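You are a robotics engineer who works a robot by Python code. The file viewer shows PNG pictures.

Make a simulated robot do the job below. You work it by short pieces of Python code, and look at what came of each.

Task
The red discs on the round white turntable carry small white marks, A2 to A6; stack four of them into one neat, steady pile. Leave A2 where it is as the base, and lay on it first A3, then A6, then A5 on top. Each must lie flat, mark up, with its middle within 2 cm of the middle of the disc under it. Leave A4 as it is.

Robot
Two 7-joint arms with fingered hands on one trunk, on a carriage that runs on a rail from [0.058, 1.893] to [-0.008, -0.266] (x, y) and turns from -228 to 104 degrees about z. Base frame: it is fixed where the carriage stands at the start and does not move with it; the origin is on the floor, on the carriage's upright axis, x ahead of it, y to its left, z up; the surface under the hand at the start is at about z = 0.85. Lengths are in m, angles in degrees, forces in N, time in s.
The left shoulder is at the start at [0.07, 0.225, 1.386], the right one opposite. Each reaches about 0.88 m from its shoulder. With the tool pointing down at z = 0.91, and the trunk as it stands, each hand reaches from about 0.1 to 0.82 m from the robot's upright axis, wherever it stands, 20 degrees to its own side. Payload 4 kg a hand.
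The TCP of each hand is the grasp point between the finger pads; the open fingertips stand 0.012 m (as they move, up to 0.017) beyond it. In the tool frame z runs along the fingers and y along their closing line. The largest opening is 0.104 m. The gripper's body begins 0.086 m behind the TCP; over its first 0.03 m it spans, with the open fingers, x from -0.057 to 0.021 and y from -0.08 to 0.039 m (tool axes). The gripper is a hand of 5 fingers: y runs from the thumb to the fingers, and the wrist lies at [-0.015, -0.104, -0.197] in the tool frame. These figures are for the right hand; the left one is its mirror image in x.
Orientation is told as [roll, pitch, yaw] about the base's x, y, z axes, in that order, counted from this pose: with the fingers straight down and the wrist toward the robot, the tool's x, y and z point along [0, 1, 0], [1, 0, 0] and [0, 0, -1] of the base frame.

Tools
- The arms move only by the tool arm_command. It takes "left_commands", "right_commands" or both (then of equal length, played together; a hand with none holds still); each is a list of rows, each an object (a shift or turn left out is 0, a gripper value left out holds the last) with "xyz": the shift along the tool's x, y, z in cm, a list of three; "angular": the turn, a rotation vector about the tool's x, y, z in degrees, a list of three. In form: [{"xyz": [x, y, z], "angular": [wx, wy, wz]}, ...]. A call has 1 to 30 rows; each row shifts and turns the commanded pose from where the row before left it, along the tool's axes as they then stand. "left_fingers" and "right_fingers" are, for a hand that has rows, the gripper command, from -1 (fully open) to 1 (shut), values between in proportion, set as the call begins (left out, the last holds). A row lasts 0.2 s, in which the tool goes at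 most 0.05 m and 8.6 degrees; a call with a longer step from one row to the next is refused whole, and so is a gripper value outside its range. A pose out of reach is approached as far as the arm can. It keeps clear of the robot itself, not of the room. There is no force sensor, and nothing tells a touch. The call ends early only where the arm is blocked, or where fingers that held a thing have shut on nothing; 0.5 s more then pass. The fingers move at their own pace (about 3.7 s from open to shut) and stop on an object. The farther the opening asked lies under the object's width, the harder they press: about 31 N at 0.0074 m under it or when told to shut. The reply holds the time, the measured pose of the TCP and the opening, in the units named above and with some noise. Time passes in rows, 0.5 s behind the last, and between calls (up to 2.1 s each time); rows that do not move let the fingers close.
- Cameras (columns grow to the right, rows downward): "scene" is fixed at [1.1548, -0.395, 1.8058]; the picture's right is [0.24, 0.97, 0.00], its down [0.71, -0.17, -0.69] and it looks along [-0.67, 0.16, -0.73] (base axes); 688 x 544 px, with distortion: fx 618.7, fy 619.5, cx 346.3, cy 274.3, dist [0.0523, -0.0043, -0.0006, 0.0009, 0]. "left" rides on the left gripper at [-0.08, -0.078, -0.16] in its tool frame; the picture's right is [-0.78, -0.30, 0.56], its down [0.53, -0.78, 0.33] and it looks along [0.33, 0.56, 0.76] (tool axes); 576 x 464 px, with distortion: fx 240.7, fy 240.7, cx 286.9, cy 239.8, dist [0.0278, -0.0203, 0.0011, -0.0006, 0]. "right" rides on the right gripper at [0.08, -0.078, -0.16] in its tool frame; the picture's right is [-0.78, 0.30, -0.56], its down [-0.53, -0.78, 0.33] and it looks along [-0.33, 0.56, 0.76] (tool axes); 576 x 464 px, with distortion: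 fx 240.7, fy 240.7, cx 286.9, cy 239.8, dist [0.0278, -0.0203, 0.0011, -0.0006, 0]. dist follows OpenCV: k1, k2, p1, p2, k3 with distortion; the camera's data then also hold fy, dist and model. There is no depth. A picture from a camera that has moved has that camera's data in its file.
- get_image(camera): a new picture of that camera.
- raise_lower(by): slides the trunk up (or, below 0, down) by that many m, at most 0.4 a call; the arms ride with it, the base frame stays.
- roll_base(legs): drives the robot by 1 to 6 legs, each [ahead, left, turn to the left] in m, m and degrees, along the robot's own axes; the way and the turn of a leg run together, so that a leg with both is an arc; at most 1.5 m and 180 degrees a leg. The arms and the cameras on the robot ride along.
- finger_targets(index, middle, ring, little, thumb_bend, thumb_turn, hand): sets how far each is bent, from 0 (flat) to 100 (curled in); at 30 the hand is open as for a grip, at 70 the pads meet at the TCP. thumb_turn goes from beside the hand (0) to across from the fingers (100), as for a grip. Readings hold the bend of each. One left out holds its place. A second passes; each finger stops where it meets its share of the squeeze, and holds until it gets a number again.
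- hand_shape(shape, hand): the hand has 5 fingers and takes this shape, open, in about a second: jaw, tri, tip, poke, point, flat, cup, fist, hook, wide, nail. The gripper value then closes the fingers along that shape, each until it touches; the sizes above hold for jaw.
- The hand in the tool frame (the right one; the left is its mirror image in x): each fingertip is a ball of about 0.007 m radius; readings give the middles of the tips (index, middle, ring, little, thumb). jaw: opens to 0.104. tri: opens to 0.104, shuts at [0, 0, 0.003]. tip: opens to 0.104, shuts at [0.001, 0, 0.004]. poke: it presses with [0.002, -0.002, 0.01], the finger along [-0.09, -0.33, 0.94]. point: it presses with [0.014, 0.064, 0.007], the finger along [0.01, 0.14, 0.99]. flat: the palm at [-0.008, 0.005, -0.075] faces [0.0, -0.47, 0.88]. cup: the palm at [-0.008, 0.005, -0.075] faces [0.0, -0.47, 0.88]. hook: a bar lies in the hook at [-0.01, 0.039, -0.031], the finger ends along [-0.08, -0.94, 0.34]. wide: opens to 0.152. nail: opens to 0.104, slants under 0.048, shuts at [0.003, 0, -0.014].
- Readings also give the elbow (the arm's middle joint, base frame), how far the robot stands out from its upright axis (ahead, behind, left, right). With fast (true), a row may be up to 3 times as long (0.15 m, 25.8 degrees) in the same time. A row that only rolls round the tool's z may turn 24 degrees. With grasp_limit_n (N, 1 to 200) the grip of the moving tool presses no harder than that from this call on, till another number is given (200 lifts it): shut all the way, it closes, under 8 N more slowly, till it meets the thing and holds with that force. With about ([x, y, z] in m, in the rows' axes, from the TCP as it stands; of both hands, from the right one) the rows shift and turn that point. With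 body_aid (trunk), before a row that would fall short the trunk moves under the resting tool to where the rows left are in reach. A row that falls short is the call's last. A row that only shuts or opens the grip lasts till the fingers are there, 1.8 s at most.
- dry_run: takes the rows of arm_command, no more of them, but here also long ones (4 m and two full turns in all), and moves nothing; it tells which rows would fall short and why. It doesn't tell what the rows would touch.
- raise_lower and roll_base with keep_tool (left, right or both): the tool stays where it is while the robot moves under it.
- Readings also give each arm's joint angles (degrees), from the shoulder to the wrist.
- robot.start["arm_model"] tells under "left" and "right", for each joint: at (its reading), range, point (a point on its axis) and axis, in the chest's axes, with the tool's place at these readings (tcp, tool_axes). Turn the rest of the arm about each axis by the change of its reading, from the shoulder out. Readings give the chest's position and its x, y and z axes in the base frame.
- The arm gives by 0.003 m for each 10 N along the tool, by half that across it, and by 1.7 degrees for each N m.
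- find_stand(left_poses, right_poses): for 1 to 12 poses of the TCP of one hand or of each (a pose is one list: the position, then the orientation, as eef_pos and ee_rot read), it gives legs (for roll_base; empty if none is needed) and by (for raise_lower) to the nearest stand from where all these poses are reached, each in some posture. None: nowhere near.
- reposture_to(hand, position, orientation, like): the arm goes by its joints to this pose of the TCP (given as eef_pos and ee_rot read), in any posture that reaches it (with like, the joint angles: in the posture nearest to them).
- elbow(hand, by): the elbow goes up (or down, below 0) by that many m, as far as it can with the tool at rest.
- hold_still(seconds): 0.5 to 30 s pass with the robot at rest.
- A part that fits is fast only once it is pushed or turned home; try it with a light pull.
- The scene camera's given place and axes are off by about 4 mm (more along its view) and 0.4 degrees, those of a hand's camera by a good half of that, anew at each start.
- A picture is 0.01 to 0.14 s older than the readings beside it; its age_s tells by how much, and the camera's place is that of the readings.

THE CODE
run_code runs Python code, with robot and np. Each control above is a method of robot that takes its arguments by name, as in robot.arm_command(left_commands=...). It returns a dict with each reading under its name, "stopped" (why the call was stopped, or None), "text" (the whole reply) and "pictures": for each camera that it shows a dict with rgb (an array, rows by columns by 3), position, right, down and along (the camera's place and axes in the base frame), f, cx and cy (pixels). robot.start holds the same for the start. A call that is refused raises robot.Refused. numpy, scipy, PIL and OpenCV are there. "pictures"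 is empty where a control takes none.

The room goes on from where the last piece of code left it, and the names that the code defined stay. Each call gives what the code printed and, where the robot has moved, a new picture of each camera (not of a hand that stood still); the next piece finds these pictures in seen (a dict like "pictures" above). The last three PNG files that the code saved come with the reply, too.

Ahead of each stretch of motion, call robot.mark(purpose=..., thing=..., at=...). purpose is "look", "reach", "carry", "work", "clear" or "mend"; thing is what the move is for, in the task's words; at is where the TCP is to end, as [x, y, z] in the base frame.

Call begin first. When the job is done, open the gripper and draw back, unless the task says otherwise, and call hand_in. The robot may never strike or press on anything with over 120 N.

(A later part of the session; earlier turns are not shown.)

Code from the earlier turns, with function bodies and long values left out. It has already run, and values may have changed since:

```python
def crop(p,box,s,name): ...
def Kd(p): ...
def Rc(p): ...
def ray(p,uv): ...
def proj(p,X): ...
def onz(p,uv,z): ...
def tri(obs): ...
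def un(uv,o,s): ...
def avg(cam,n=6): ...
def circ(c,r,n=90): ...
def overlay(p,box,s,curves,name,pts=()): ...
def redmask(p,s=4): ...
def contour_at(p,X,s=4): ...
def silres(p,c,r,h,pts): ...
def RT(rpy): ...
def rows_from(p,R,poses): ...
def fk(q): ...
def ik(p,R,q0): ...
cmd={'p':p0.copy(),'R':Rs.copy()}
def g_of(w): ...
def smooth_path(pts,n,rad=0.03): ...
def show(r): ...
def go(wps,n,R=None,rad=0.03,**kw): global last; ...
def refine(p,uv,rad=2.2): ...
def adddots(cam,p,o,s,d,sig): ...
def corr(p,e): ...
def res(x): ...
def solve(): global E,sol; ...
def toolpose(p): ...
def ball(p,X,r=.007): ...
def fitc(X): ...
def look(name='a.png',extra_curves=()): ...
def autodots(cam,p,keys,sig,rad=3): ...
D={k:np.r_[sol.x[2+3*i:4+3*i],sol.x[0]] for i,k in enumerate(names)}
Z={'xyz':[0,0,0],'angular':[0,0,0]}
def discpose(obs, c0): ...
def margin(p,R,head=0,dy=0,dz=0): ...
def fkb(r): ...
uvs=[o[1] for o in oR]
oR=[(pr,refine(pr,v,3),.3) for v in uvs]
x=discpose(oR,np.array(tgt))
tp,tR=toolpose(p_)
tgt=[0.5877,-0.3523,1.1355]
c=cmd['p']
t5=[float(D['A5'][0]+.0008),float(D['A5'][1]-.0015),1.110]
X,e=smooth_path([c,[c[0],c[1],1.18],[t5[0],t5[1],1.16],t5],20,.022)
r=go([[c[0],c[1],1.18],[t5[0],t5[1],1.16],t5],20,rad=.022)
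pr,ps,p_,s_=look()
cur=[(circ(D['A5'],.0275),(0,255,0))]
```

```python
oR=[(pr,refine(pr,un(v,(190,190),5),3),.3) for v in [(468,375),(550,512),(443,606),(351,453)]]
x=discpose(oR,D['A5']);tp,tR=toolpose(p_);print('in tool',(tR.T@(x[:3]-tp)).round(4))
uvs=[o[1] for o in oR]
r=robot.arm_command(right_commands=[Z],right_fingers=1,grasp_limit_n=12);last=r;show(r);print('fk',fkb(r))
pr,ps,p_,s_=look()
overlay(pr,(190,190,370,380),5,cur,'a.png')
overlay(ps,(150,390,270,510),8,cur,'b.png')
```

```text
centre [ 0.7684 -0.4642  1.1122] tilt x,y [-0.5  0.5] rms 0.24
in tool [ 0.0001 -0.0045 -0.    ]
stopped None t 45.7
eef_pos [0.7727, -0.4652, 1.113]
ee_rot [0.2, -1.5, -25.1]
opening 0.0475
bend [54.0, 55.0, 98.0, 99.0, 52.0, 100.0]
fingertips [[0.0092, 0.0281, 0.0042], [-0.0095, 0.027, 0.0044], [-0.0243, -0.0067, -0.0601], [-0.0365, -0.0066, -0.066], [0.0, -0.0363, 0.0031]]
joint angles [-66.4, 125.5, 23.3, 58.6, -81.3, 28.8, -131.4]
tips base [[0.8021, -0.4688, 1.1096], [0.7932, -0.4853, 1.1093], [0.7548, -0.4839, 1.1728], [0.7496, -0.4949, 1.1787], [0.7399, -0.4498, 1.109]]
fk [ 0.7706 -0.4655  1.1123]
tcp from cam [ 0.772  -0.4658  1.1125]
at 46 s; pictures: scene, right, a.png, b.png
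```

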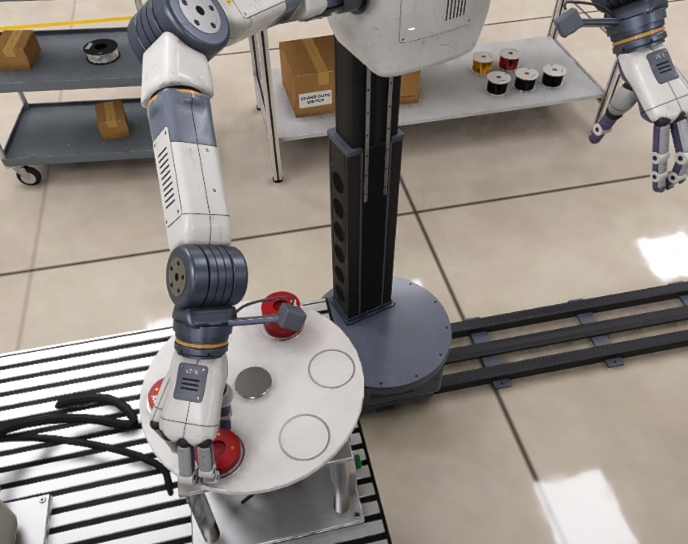

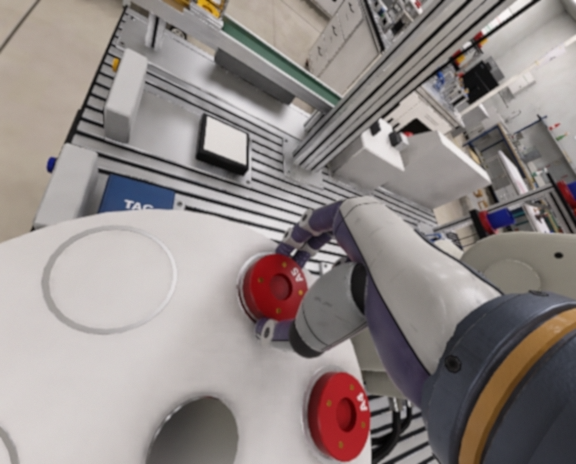

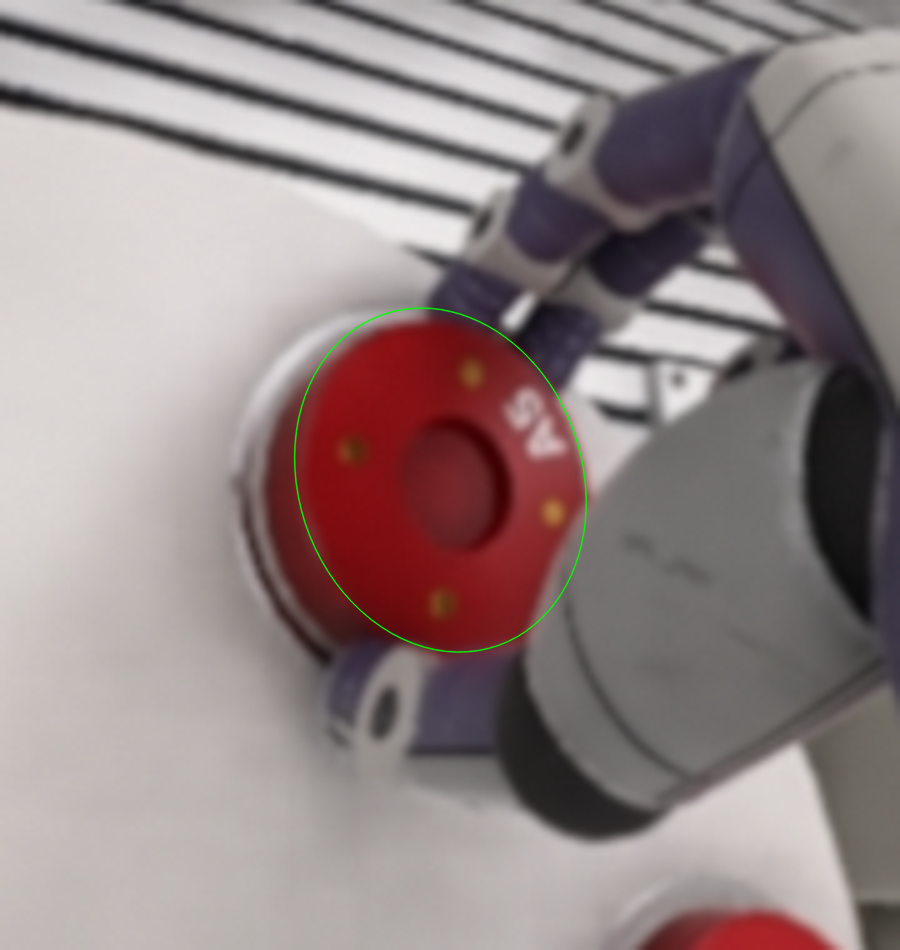

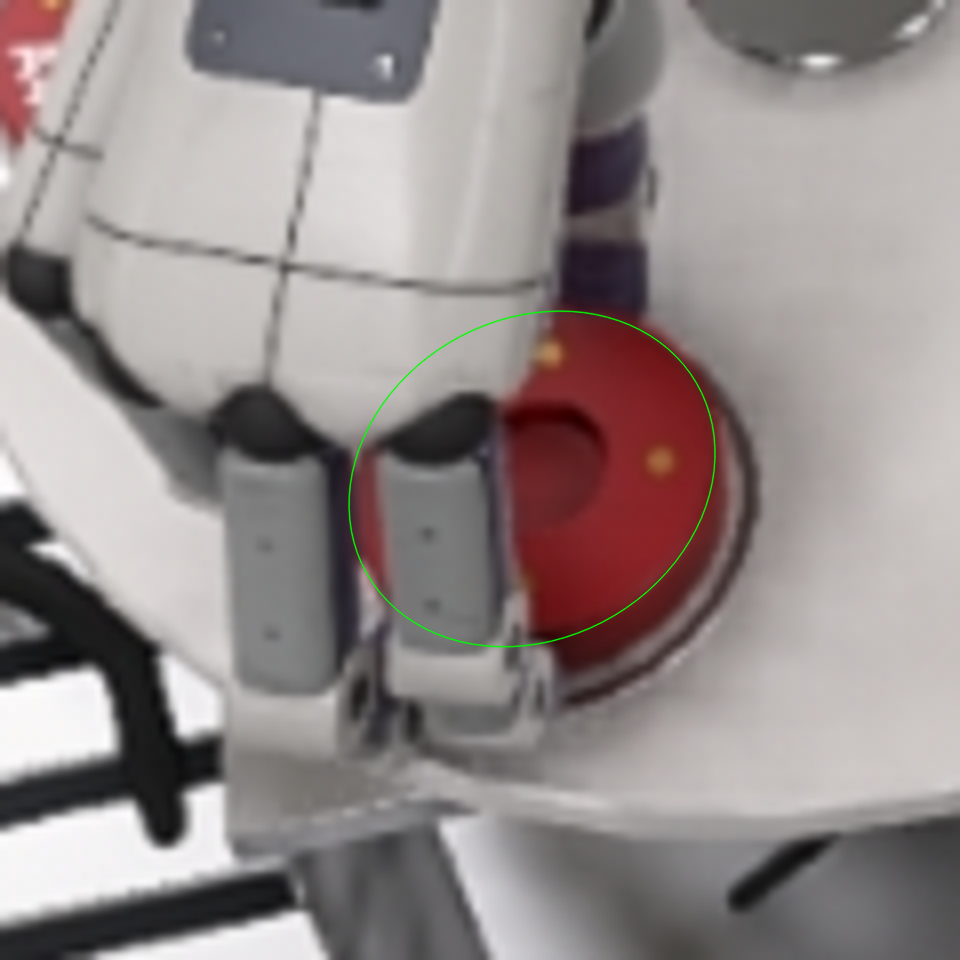

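```python
uvs=[refine(pr,un(v,(190,190),5),3) for v in [(472,373),(553,511),(443,603),(354,450)]]
tgt=np.array([0.5878,-0.3525,1.156]);c=cmd['p']
robot.mark(purpose='carry',thing='disc A5',at=[0.5878,-0.3525,1.148])
Xd,e=smooth_path([c,[c[0],c[1],1.135],[0.68,-0.409,1.166],[tgt[0]+.003,tgt[1]-.002,1.166],tgt],400,.02)
Xd=np.r_[[c],Xd];s=np.r_[0,np.cumsum(np.linalg.norm(np.diff(Xd,axis=0),axis=1))]
head=[1.5,3,4,4.5,5,7,11,15];tail=[14,10,6,3,1.5];nm=9
steps=np.array(head+[(s[-1]*1000-sum(head)-sum(tail))/nm]*nm+tail)/1000;print(steps.round(4))
X=np.stack([np.interp(np.cumsum(steps),s,Xd[:,i]) for i in range(3)],1)
r=robot.arm_command(right_commands=rows_from(c,cmd['R'],[(x,cmd['R']) for x in X]));last=r;show(r);cmd['p']=X[-1]
pr,ps,p_,s_=look()
oR=[(pr,refine(pr,v,3),.3) for v in uvs];print([(o[1]-v).round(1) for o,v in zip(oR,uvs)])
x=discpose(oR,np.array(tgt));tp,tR=toolpose(p_);print('in tool',(tR.T@(x[:3]-tp)).round(4),'fk',fkb(r))
cur=[(circ(D['A2']+[0,0,.024],.0275),(0,255,0)),(circ(D['A2']+[0,0,-.012],.0275),(0,0,255))]
overlay(pr,(190,190,370,380),5,cur,'a.png')
overlay(ps,(220,240,340,360),8,cur+[(circ([*D['A2'][:2],1.1555],.0275),(255,255,0))],'b.png')
```

```text
[0.0015 0.003  0.004  0.0045 0.005  0.007  0.011  0.015  0.0177 0.0177
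 0.0177 0.0177 0.0177 0.0177 0.0177 0.0177 0.0177 0.014  0.01   0.006
 0.003  0.0015]
stopped None t 50.3
eef_pos [0.5882, -0.3535, 1.1571]
ee_rot [0.2, -1.6, -25.3]
opening 0.0463
bend [53.0, 54.0, 100.0, 100.0, 52.0, 100.0]
fingertips [[0.0083, 0.0284, 0.0041], [-0.0085, 0.028, 0.0033], [-0.0257, -0.0036, -0.0661], [-0.0373, -0.0049, -0.0712], [-0.0019, -0.0352, 0.0042]]
joint angles [-17.5, 115.0, -5.7, 117.0, -124.5, 51.0, -85.6]
tips base [[0.6175, -0.3582, 1.1538], [0.61, -0.3732, 1.1546], [0.5722, -0.3746, 1.223], [0.5659, -0.3845, 1.228], [0.5557, -0.3402, 1.1519]]
tcp from cam [ 0.5894 -0.3526  1.1567]
[array([-0.1,  0.4]), array([ 0.3, -0.3]), array([1.4, 0.1]), array([0.5, 0.5])]
centre [ 0.5858 -0.352   1.1557] tilt x,y [-1.2  1. ] rms 0.4
in tool [-0.001  -0.0035  0.0009] fk [ 0.5882 -0.3529  1.1565]
at 50 s; pictures: scene, right, a.png, b.png
```

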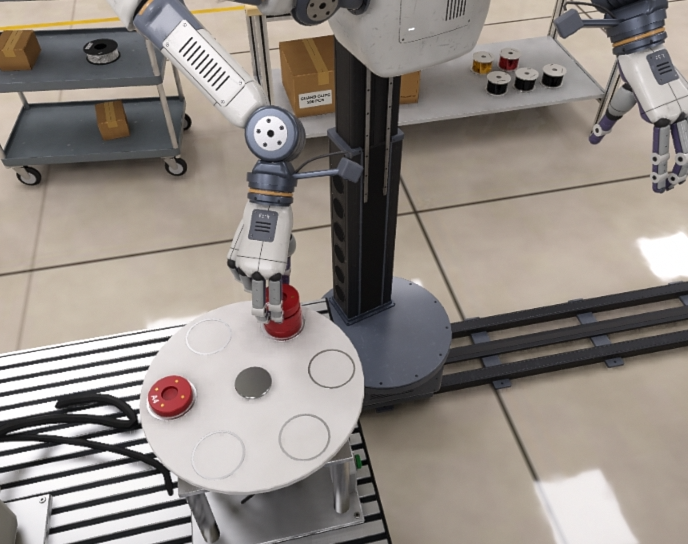

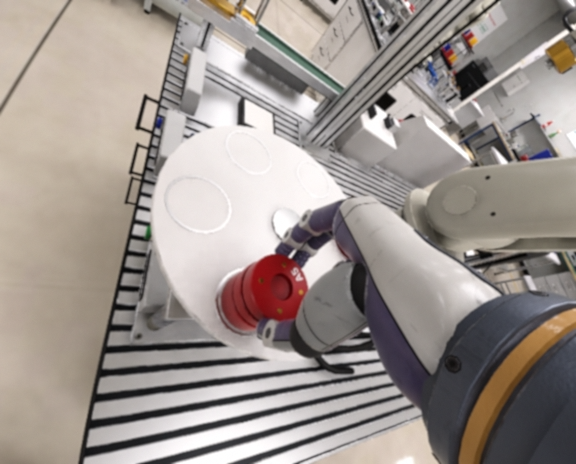

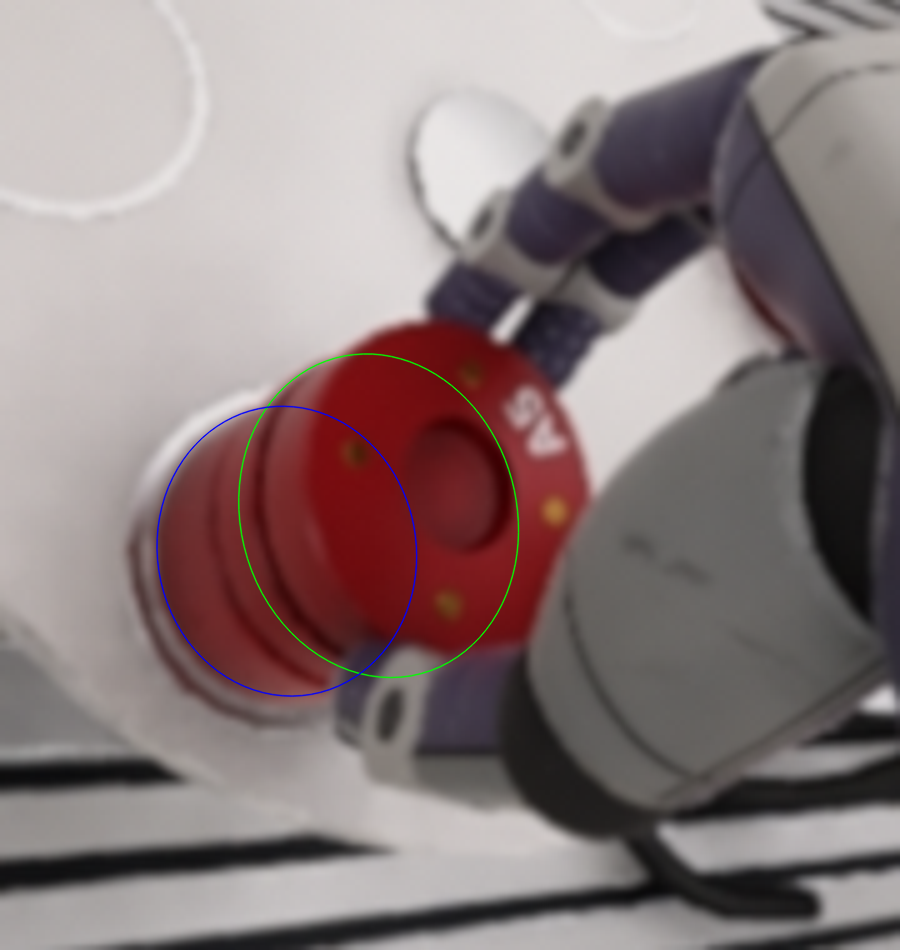

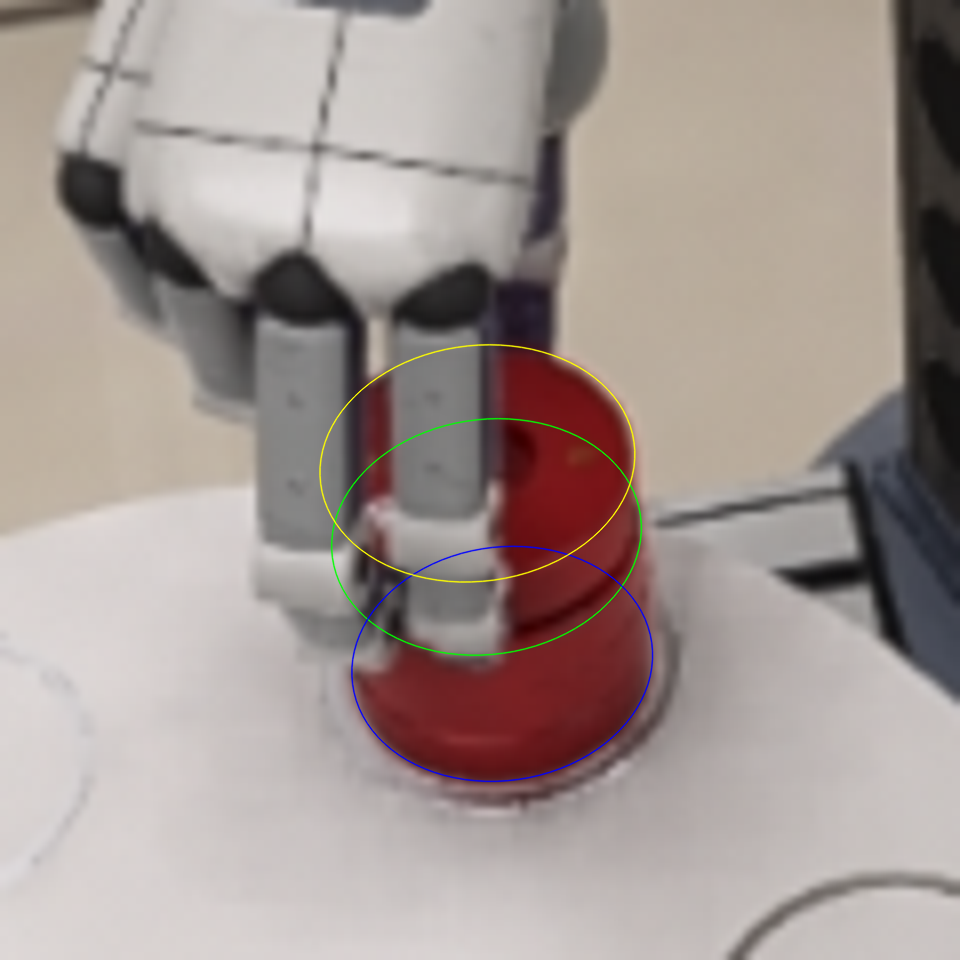

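```python
tgt=[0.588,-0.352,1.1485]
robot.mark(purpose='carry',thing='disc A5',at=tgt)
r=go([tgt],5)
end=[0.54,-0.40,1.28]
robot.mark(purpose='clear',thing='disc A5',at=end)
r=robot.arm_command(right_commands=[Z],right_fingers=g_of(.078));last=r;show(r)
c=cmd['p'];wp=[[c[0],c[1],1.22],end]
X,e=smooth_path([c]+wp,10,.03)
t=robot.dry_run(right_commands=rows_from(c,cmd['R'],[(x,cmd['R']) for x in X]))['text'];print(t)
if r['right_opening']>.07 and t.startswith('every'):
    r=go(wp,10,rad=.03,right_fingers=-1)
pr,ps,p_,s_=look()
cur=[(circ(D['A2']+[0,0,.036],.0275),(0,255,0)),(circ(D['A2']+[0,0,-.012],.0275),(0,0,255)),(circ(D['A4'],.0275),(0,255,0))]
overlay(pr,(130,130,350,340),5,[],'a.png')
overlay(ps,(120,260,380,520),4,cur,'b.png')
overlay(ps,(240,270,320,350),11,[],'c.png')
```

```text
aim [ 0.588  -0.352   1.1485]
stopped None t 51.5
eef_pos [0.5888, -0.3524, 1.1532]
ee_rot [0.3, -1.6, -25.2]
opening 0.0465
bend [53.0, 54.0, 100.0, 100.0, 52.0, 100.0]
fingertips [[0.0083, 0.0284, 0.0041], [-0.0085, 0.028, 0.0033], [-0.0257, -0.0036, -0.0661], [-0.0373, -0.0049, -0.0712], [-0.0019, -0.0352, 0.0042]]
joint angles [-18.3, 114.6, -5.3, 116.8, -125.3, 50.9, -85.3]
tips base [[0.6181, -0.357, 1.1499], [0.6106, -0.372, 1.1506], [0.5728, -0.3737, 1.219], [0.5665, -0.3836, 1.224], [0.5563, -0.3392, 1.148]]
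stopped None t 53.1
eef_pos [0.5884, -0.353, 1.1502]
ee_rot [0.3, -1.7, -25.3]
opening 0.0775
bend [40.0, 40.0, 96.0, 96.0, 41.0, 99.0]
fingertips [[0.0087, 0.0465, 0.0036], [-0.0078, 0.0455, 0.0044], [-0.0249, -0.0064, -0.0568], [-0.0361, -0.0075, -0.0613], [0.0001, -0.0465, 0.0032]]
joint angles [-18.8, 114.4, -5.2, 116.9, -125.8, 51.0, -84.9]
tips base [[0.6342, -0.365, 1.148], [0.6263, -0.3795, 1.1471], [0.5703, -0.3723, 1.2067], [0.5644, -0.3819, 1.2111], [0.5465, -0.3331, 1.1456]]
every row is in reach
right fingertips at the last pose, as now bent (base frame): [[0.586, -0.412, 1.278], [0.579, -0.427, 1.278], [0.522, -0.419, 1.338], [0.516, -0.429, 1.343], [0.498, -0.38, 1.276]]
aim [ 0.54 -0.4   1.28]
stopped None t 55.5
eef_pos [0.5407, -0.4004, 1.2832]
ee_rot [0.3, -1.8, -25.3]
opening 0.1022
bend [30.0, 30.0, 95.0, 96.0, 33.0, 97.0]
fingertips [[0.0092, 0.0596, 0.0028], [-0.008, 0.0586, 0.004], [-0.0253, -0.007, -0.0569], [-0.0361, -0.0075, -0.0613], [0.0003, -0.0589, 0.0016]]
joint angles [17.2, 127.5, -26.6, 120.1, -99.2, 48.9, -109.1]
tips base [[0.5986, -0.4176, 1.2823], [0.5904, -0.4327, 1.281], [0.5218, -0.4198, 1.3397], [0.5166, -0.4293, 1.344], [0.4877, -0.375, 1.2798]]
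tcp from cam [ 0.5425 -0.401   1.2831]
at 55 s; pictures: scene, right, a.png, b.png, c.png
```

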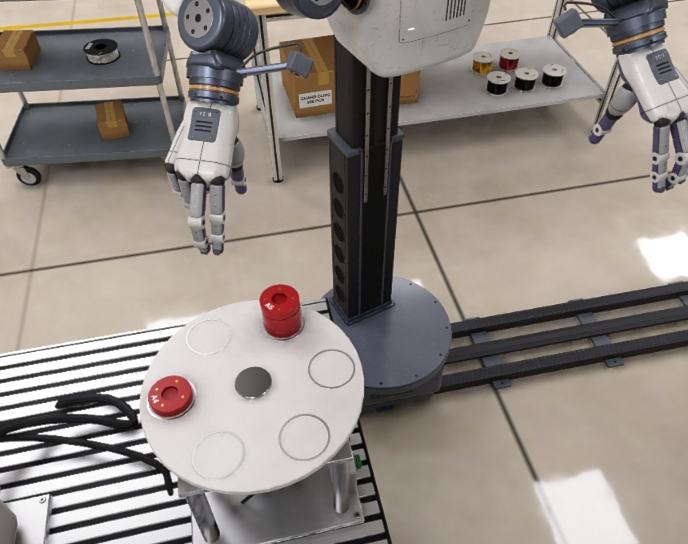

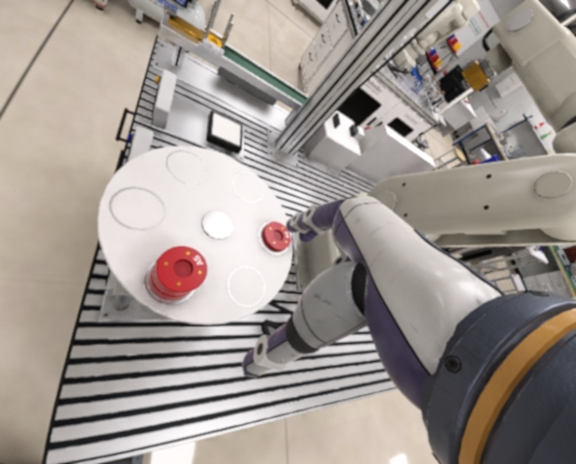

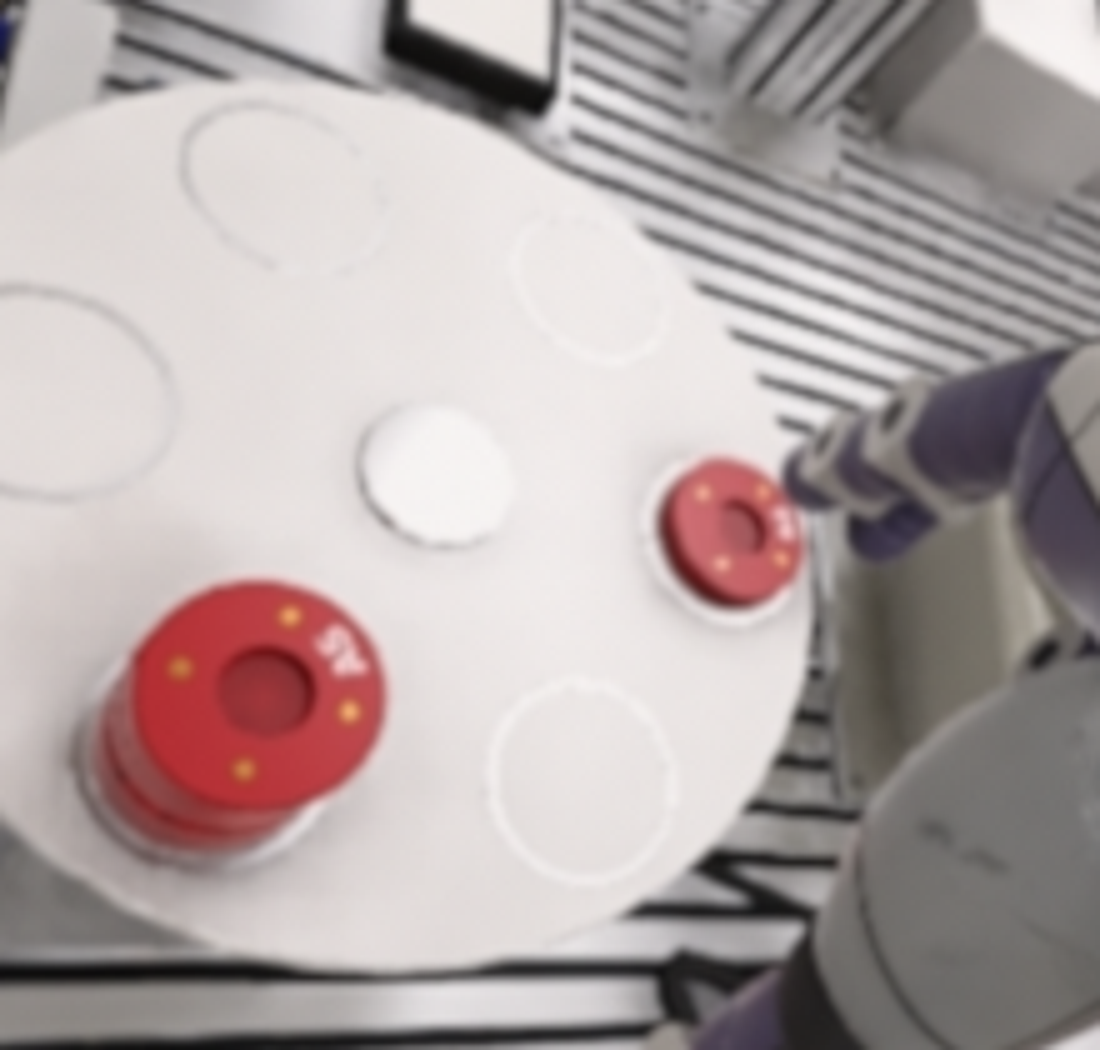

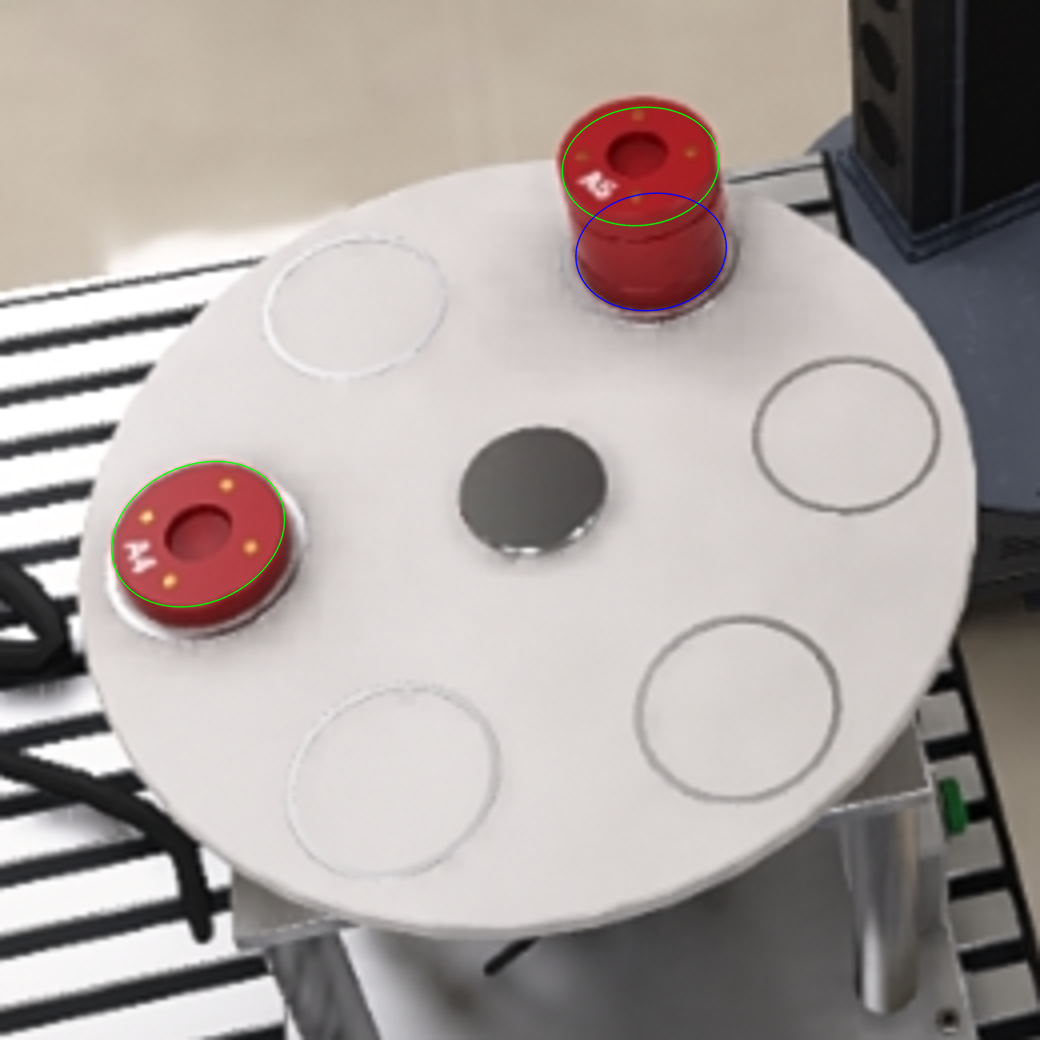

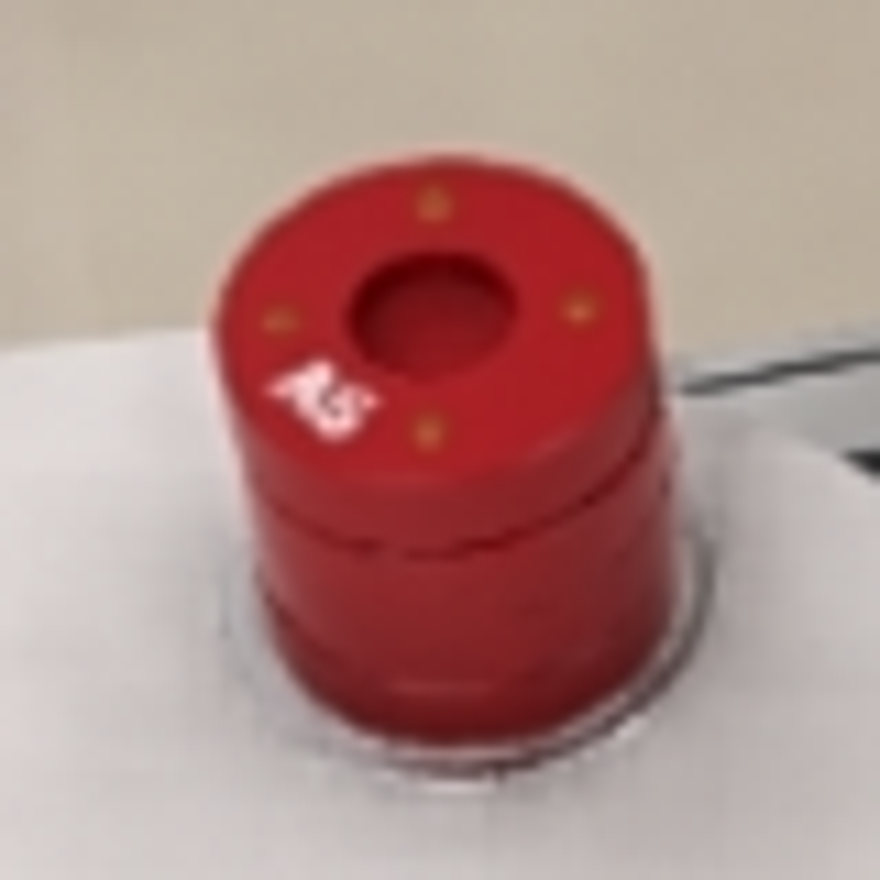

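```python
oR=[(pr,refine(pr,un(v,(130,130),5),3),.3) for v in [(290,616),(349,711),(245,769),(180,668)]]
oS=[(ps,refine(ps,un(v,(240,270),11)),.3) for v in [(434,206),(579,308),(428,433),(279,321)]]
x=discpose(oR+oS,D['A2']+[0,0,.038]);print('A5 from A2 start (mm)',((x[:3]-D['A2'])*1000).round(1))
```

```text
centre [ 0.5858 -0.3516  1.1537] tilt x,y [-0.2  0.6] rms 0.27
A5 from A2 start (mm) [-0.1 -1.1 42.1]
at 55 s; pictures: none, as the robot has not moved
```

Request:
hand_in()

```text
Handed in.
```

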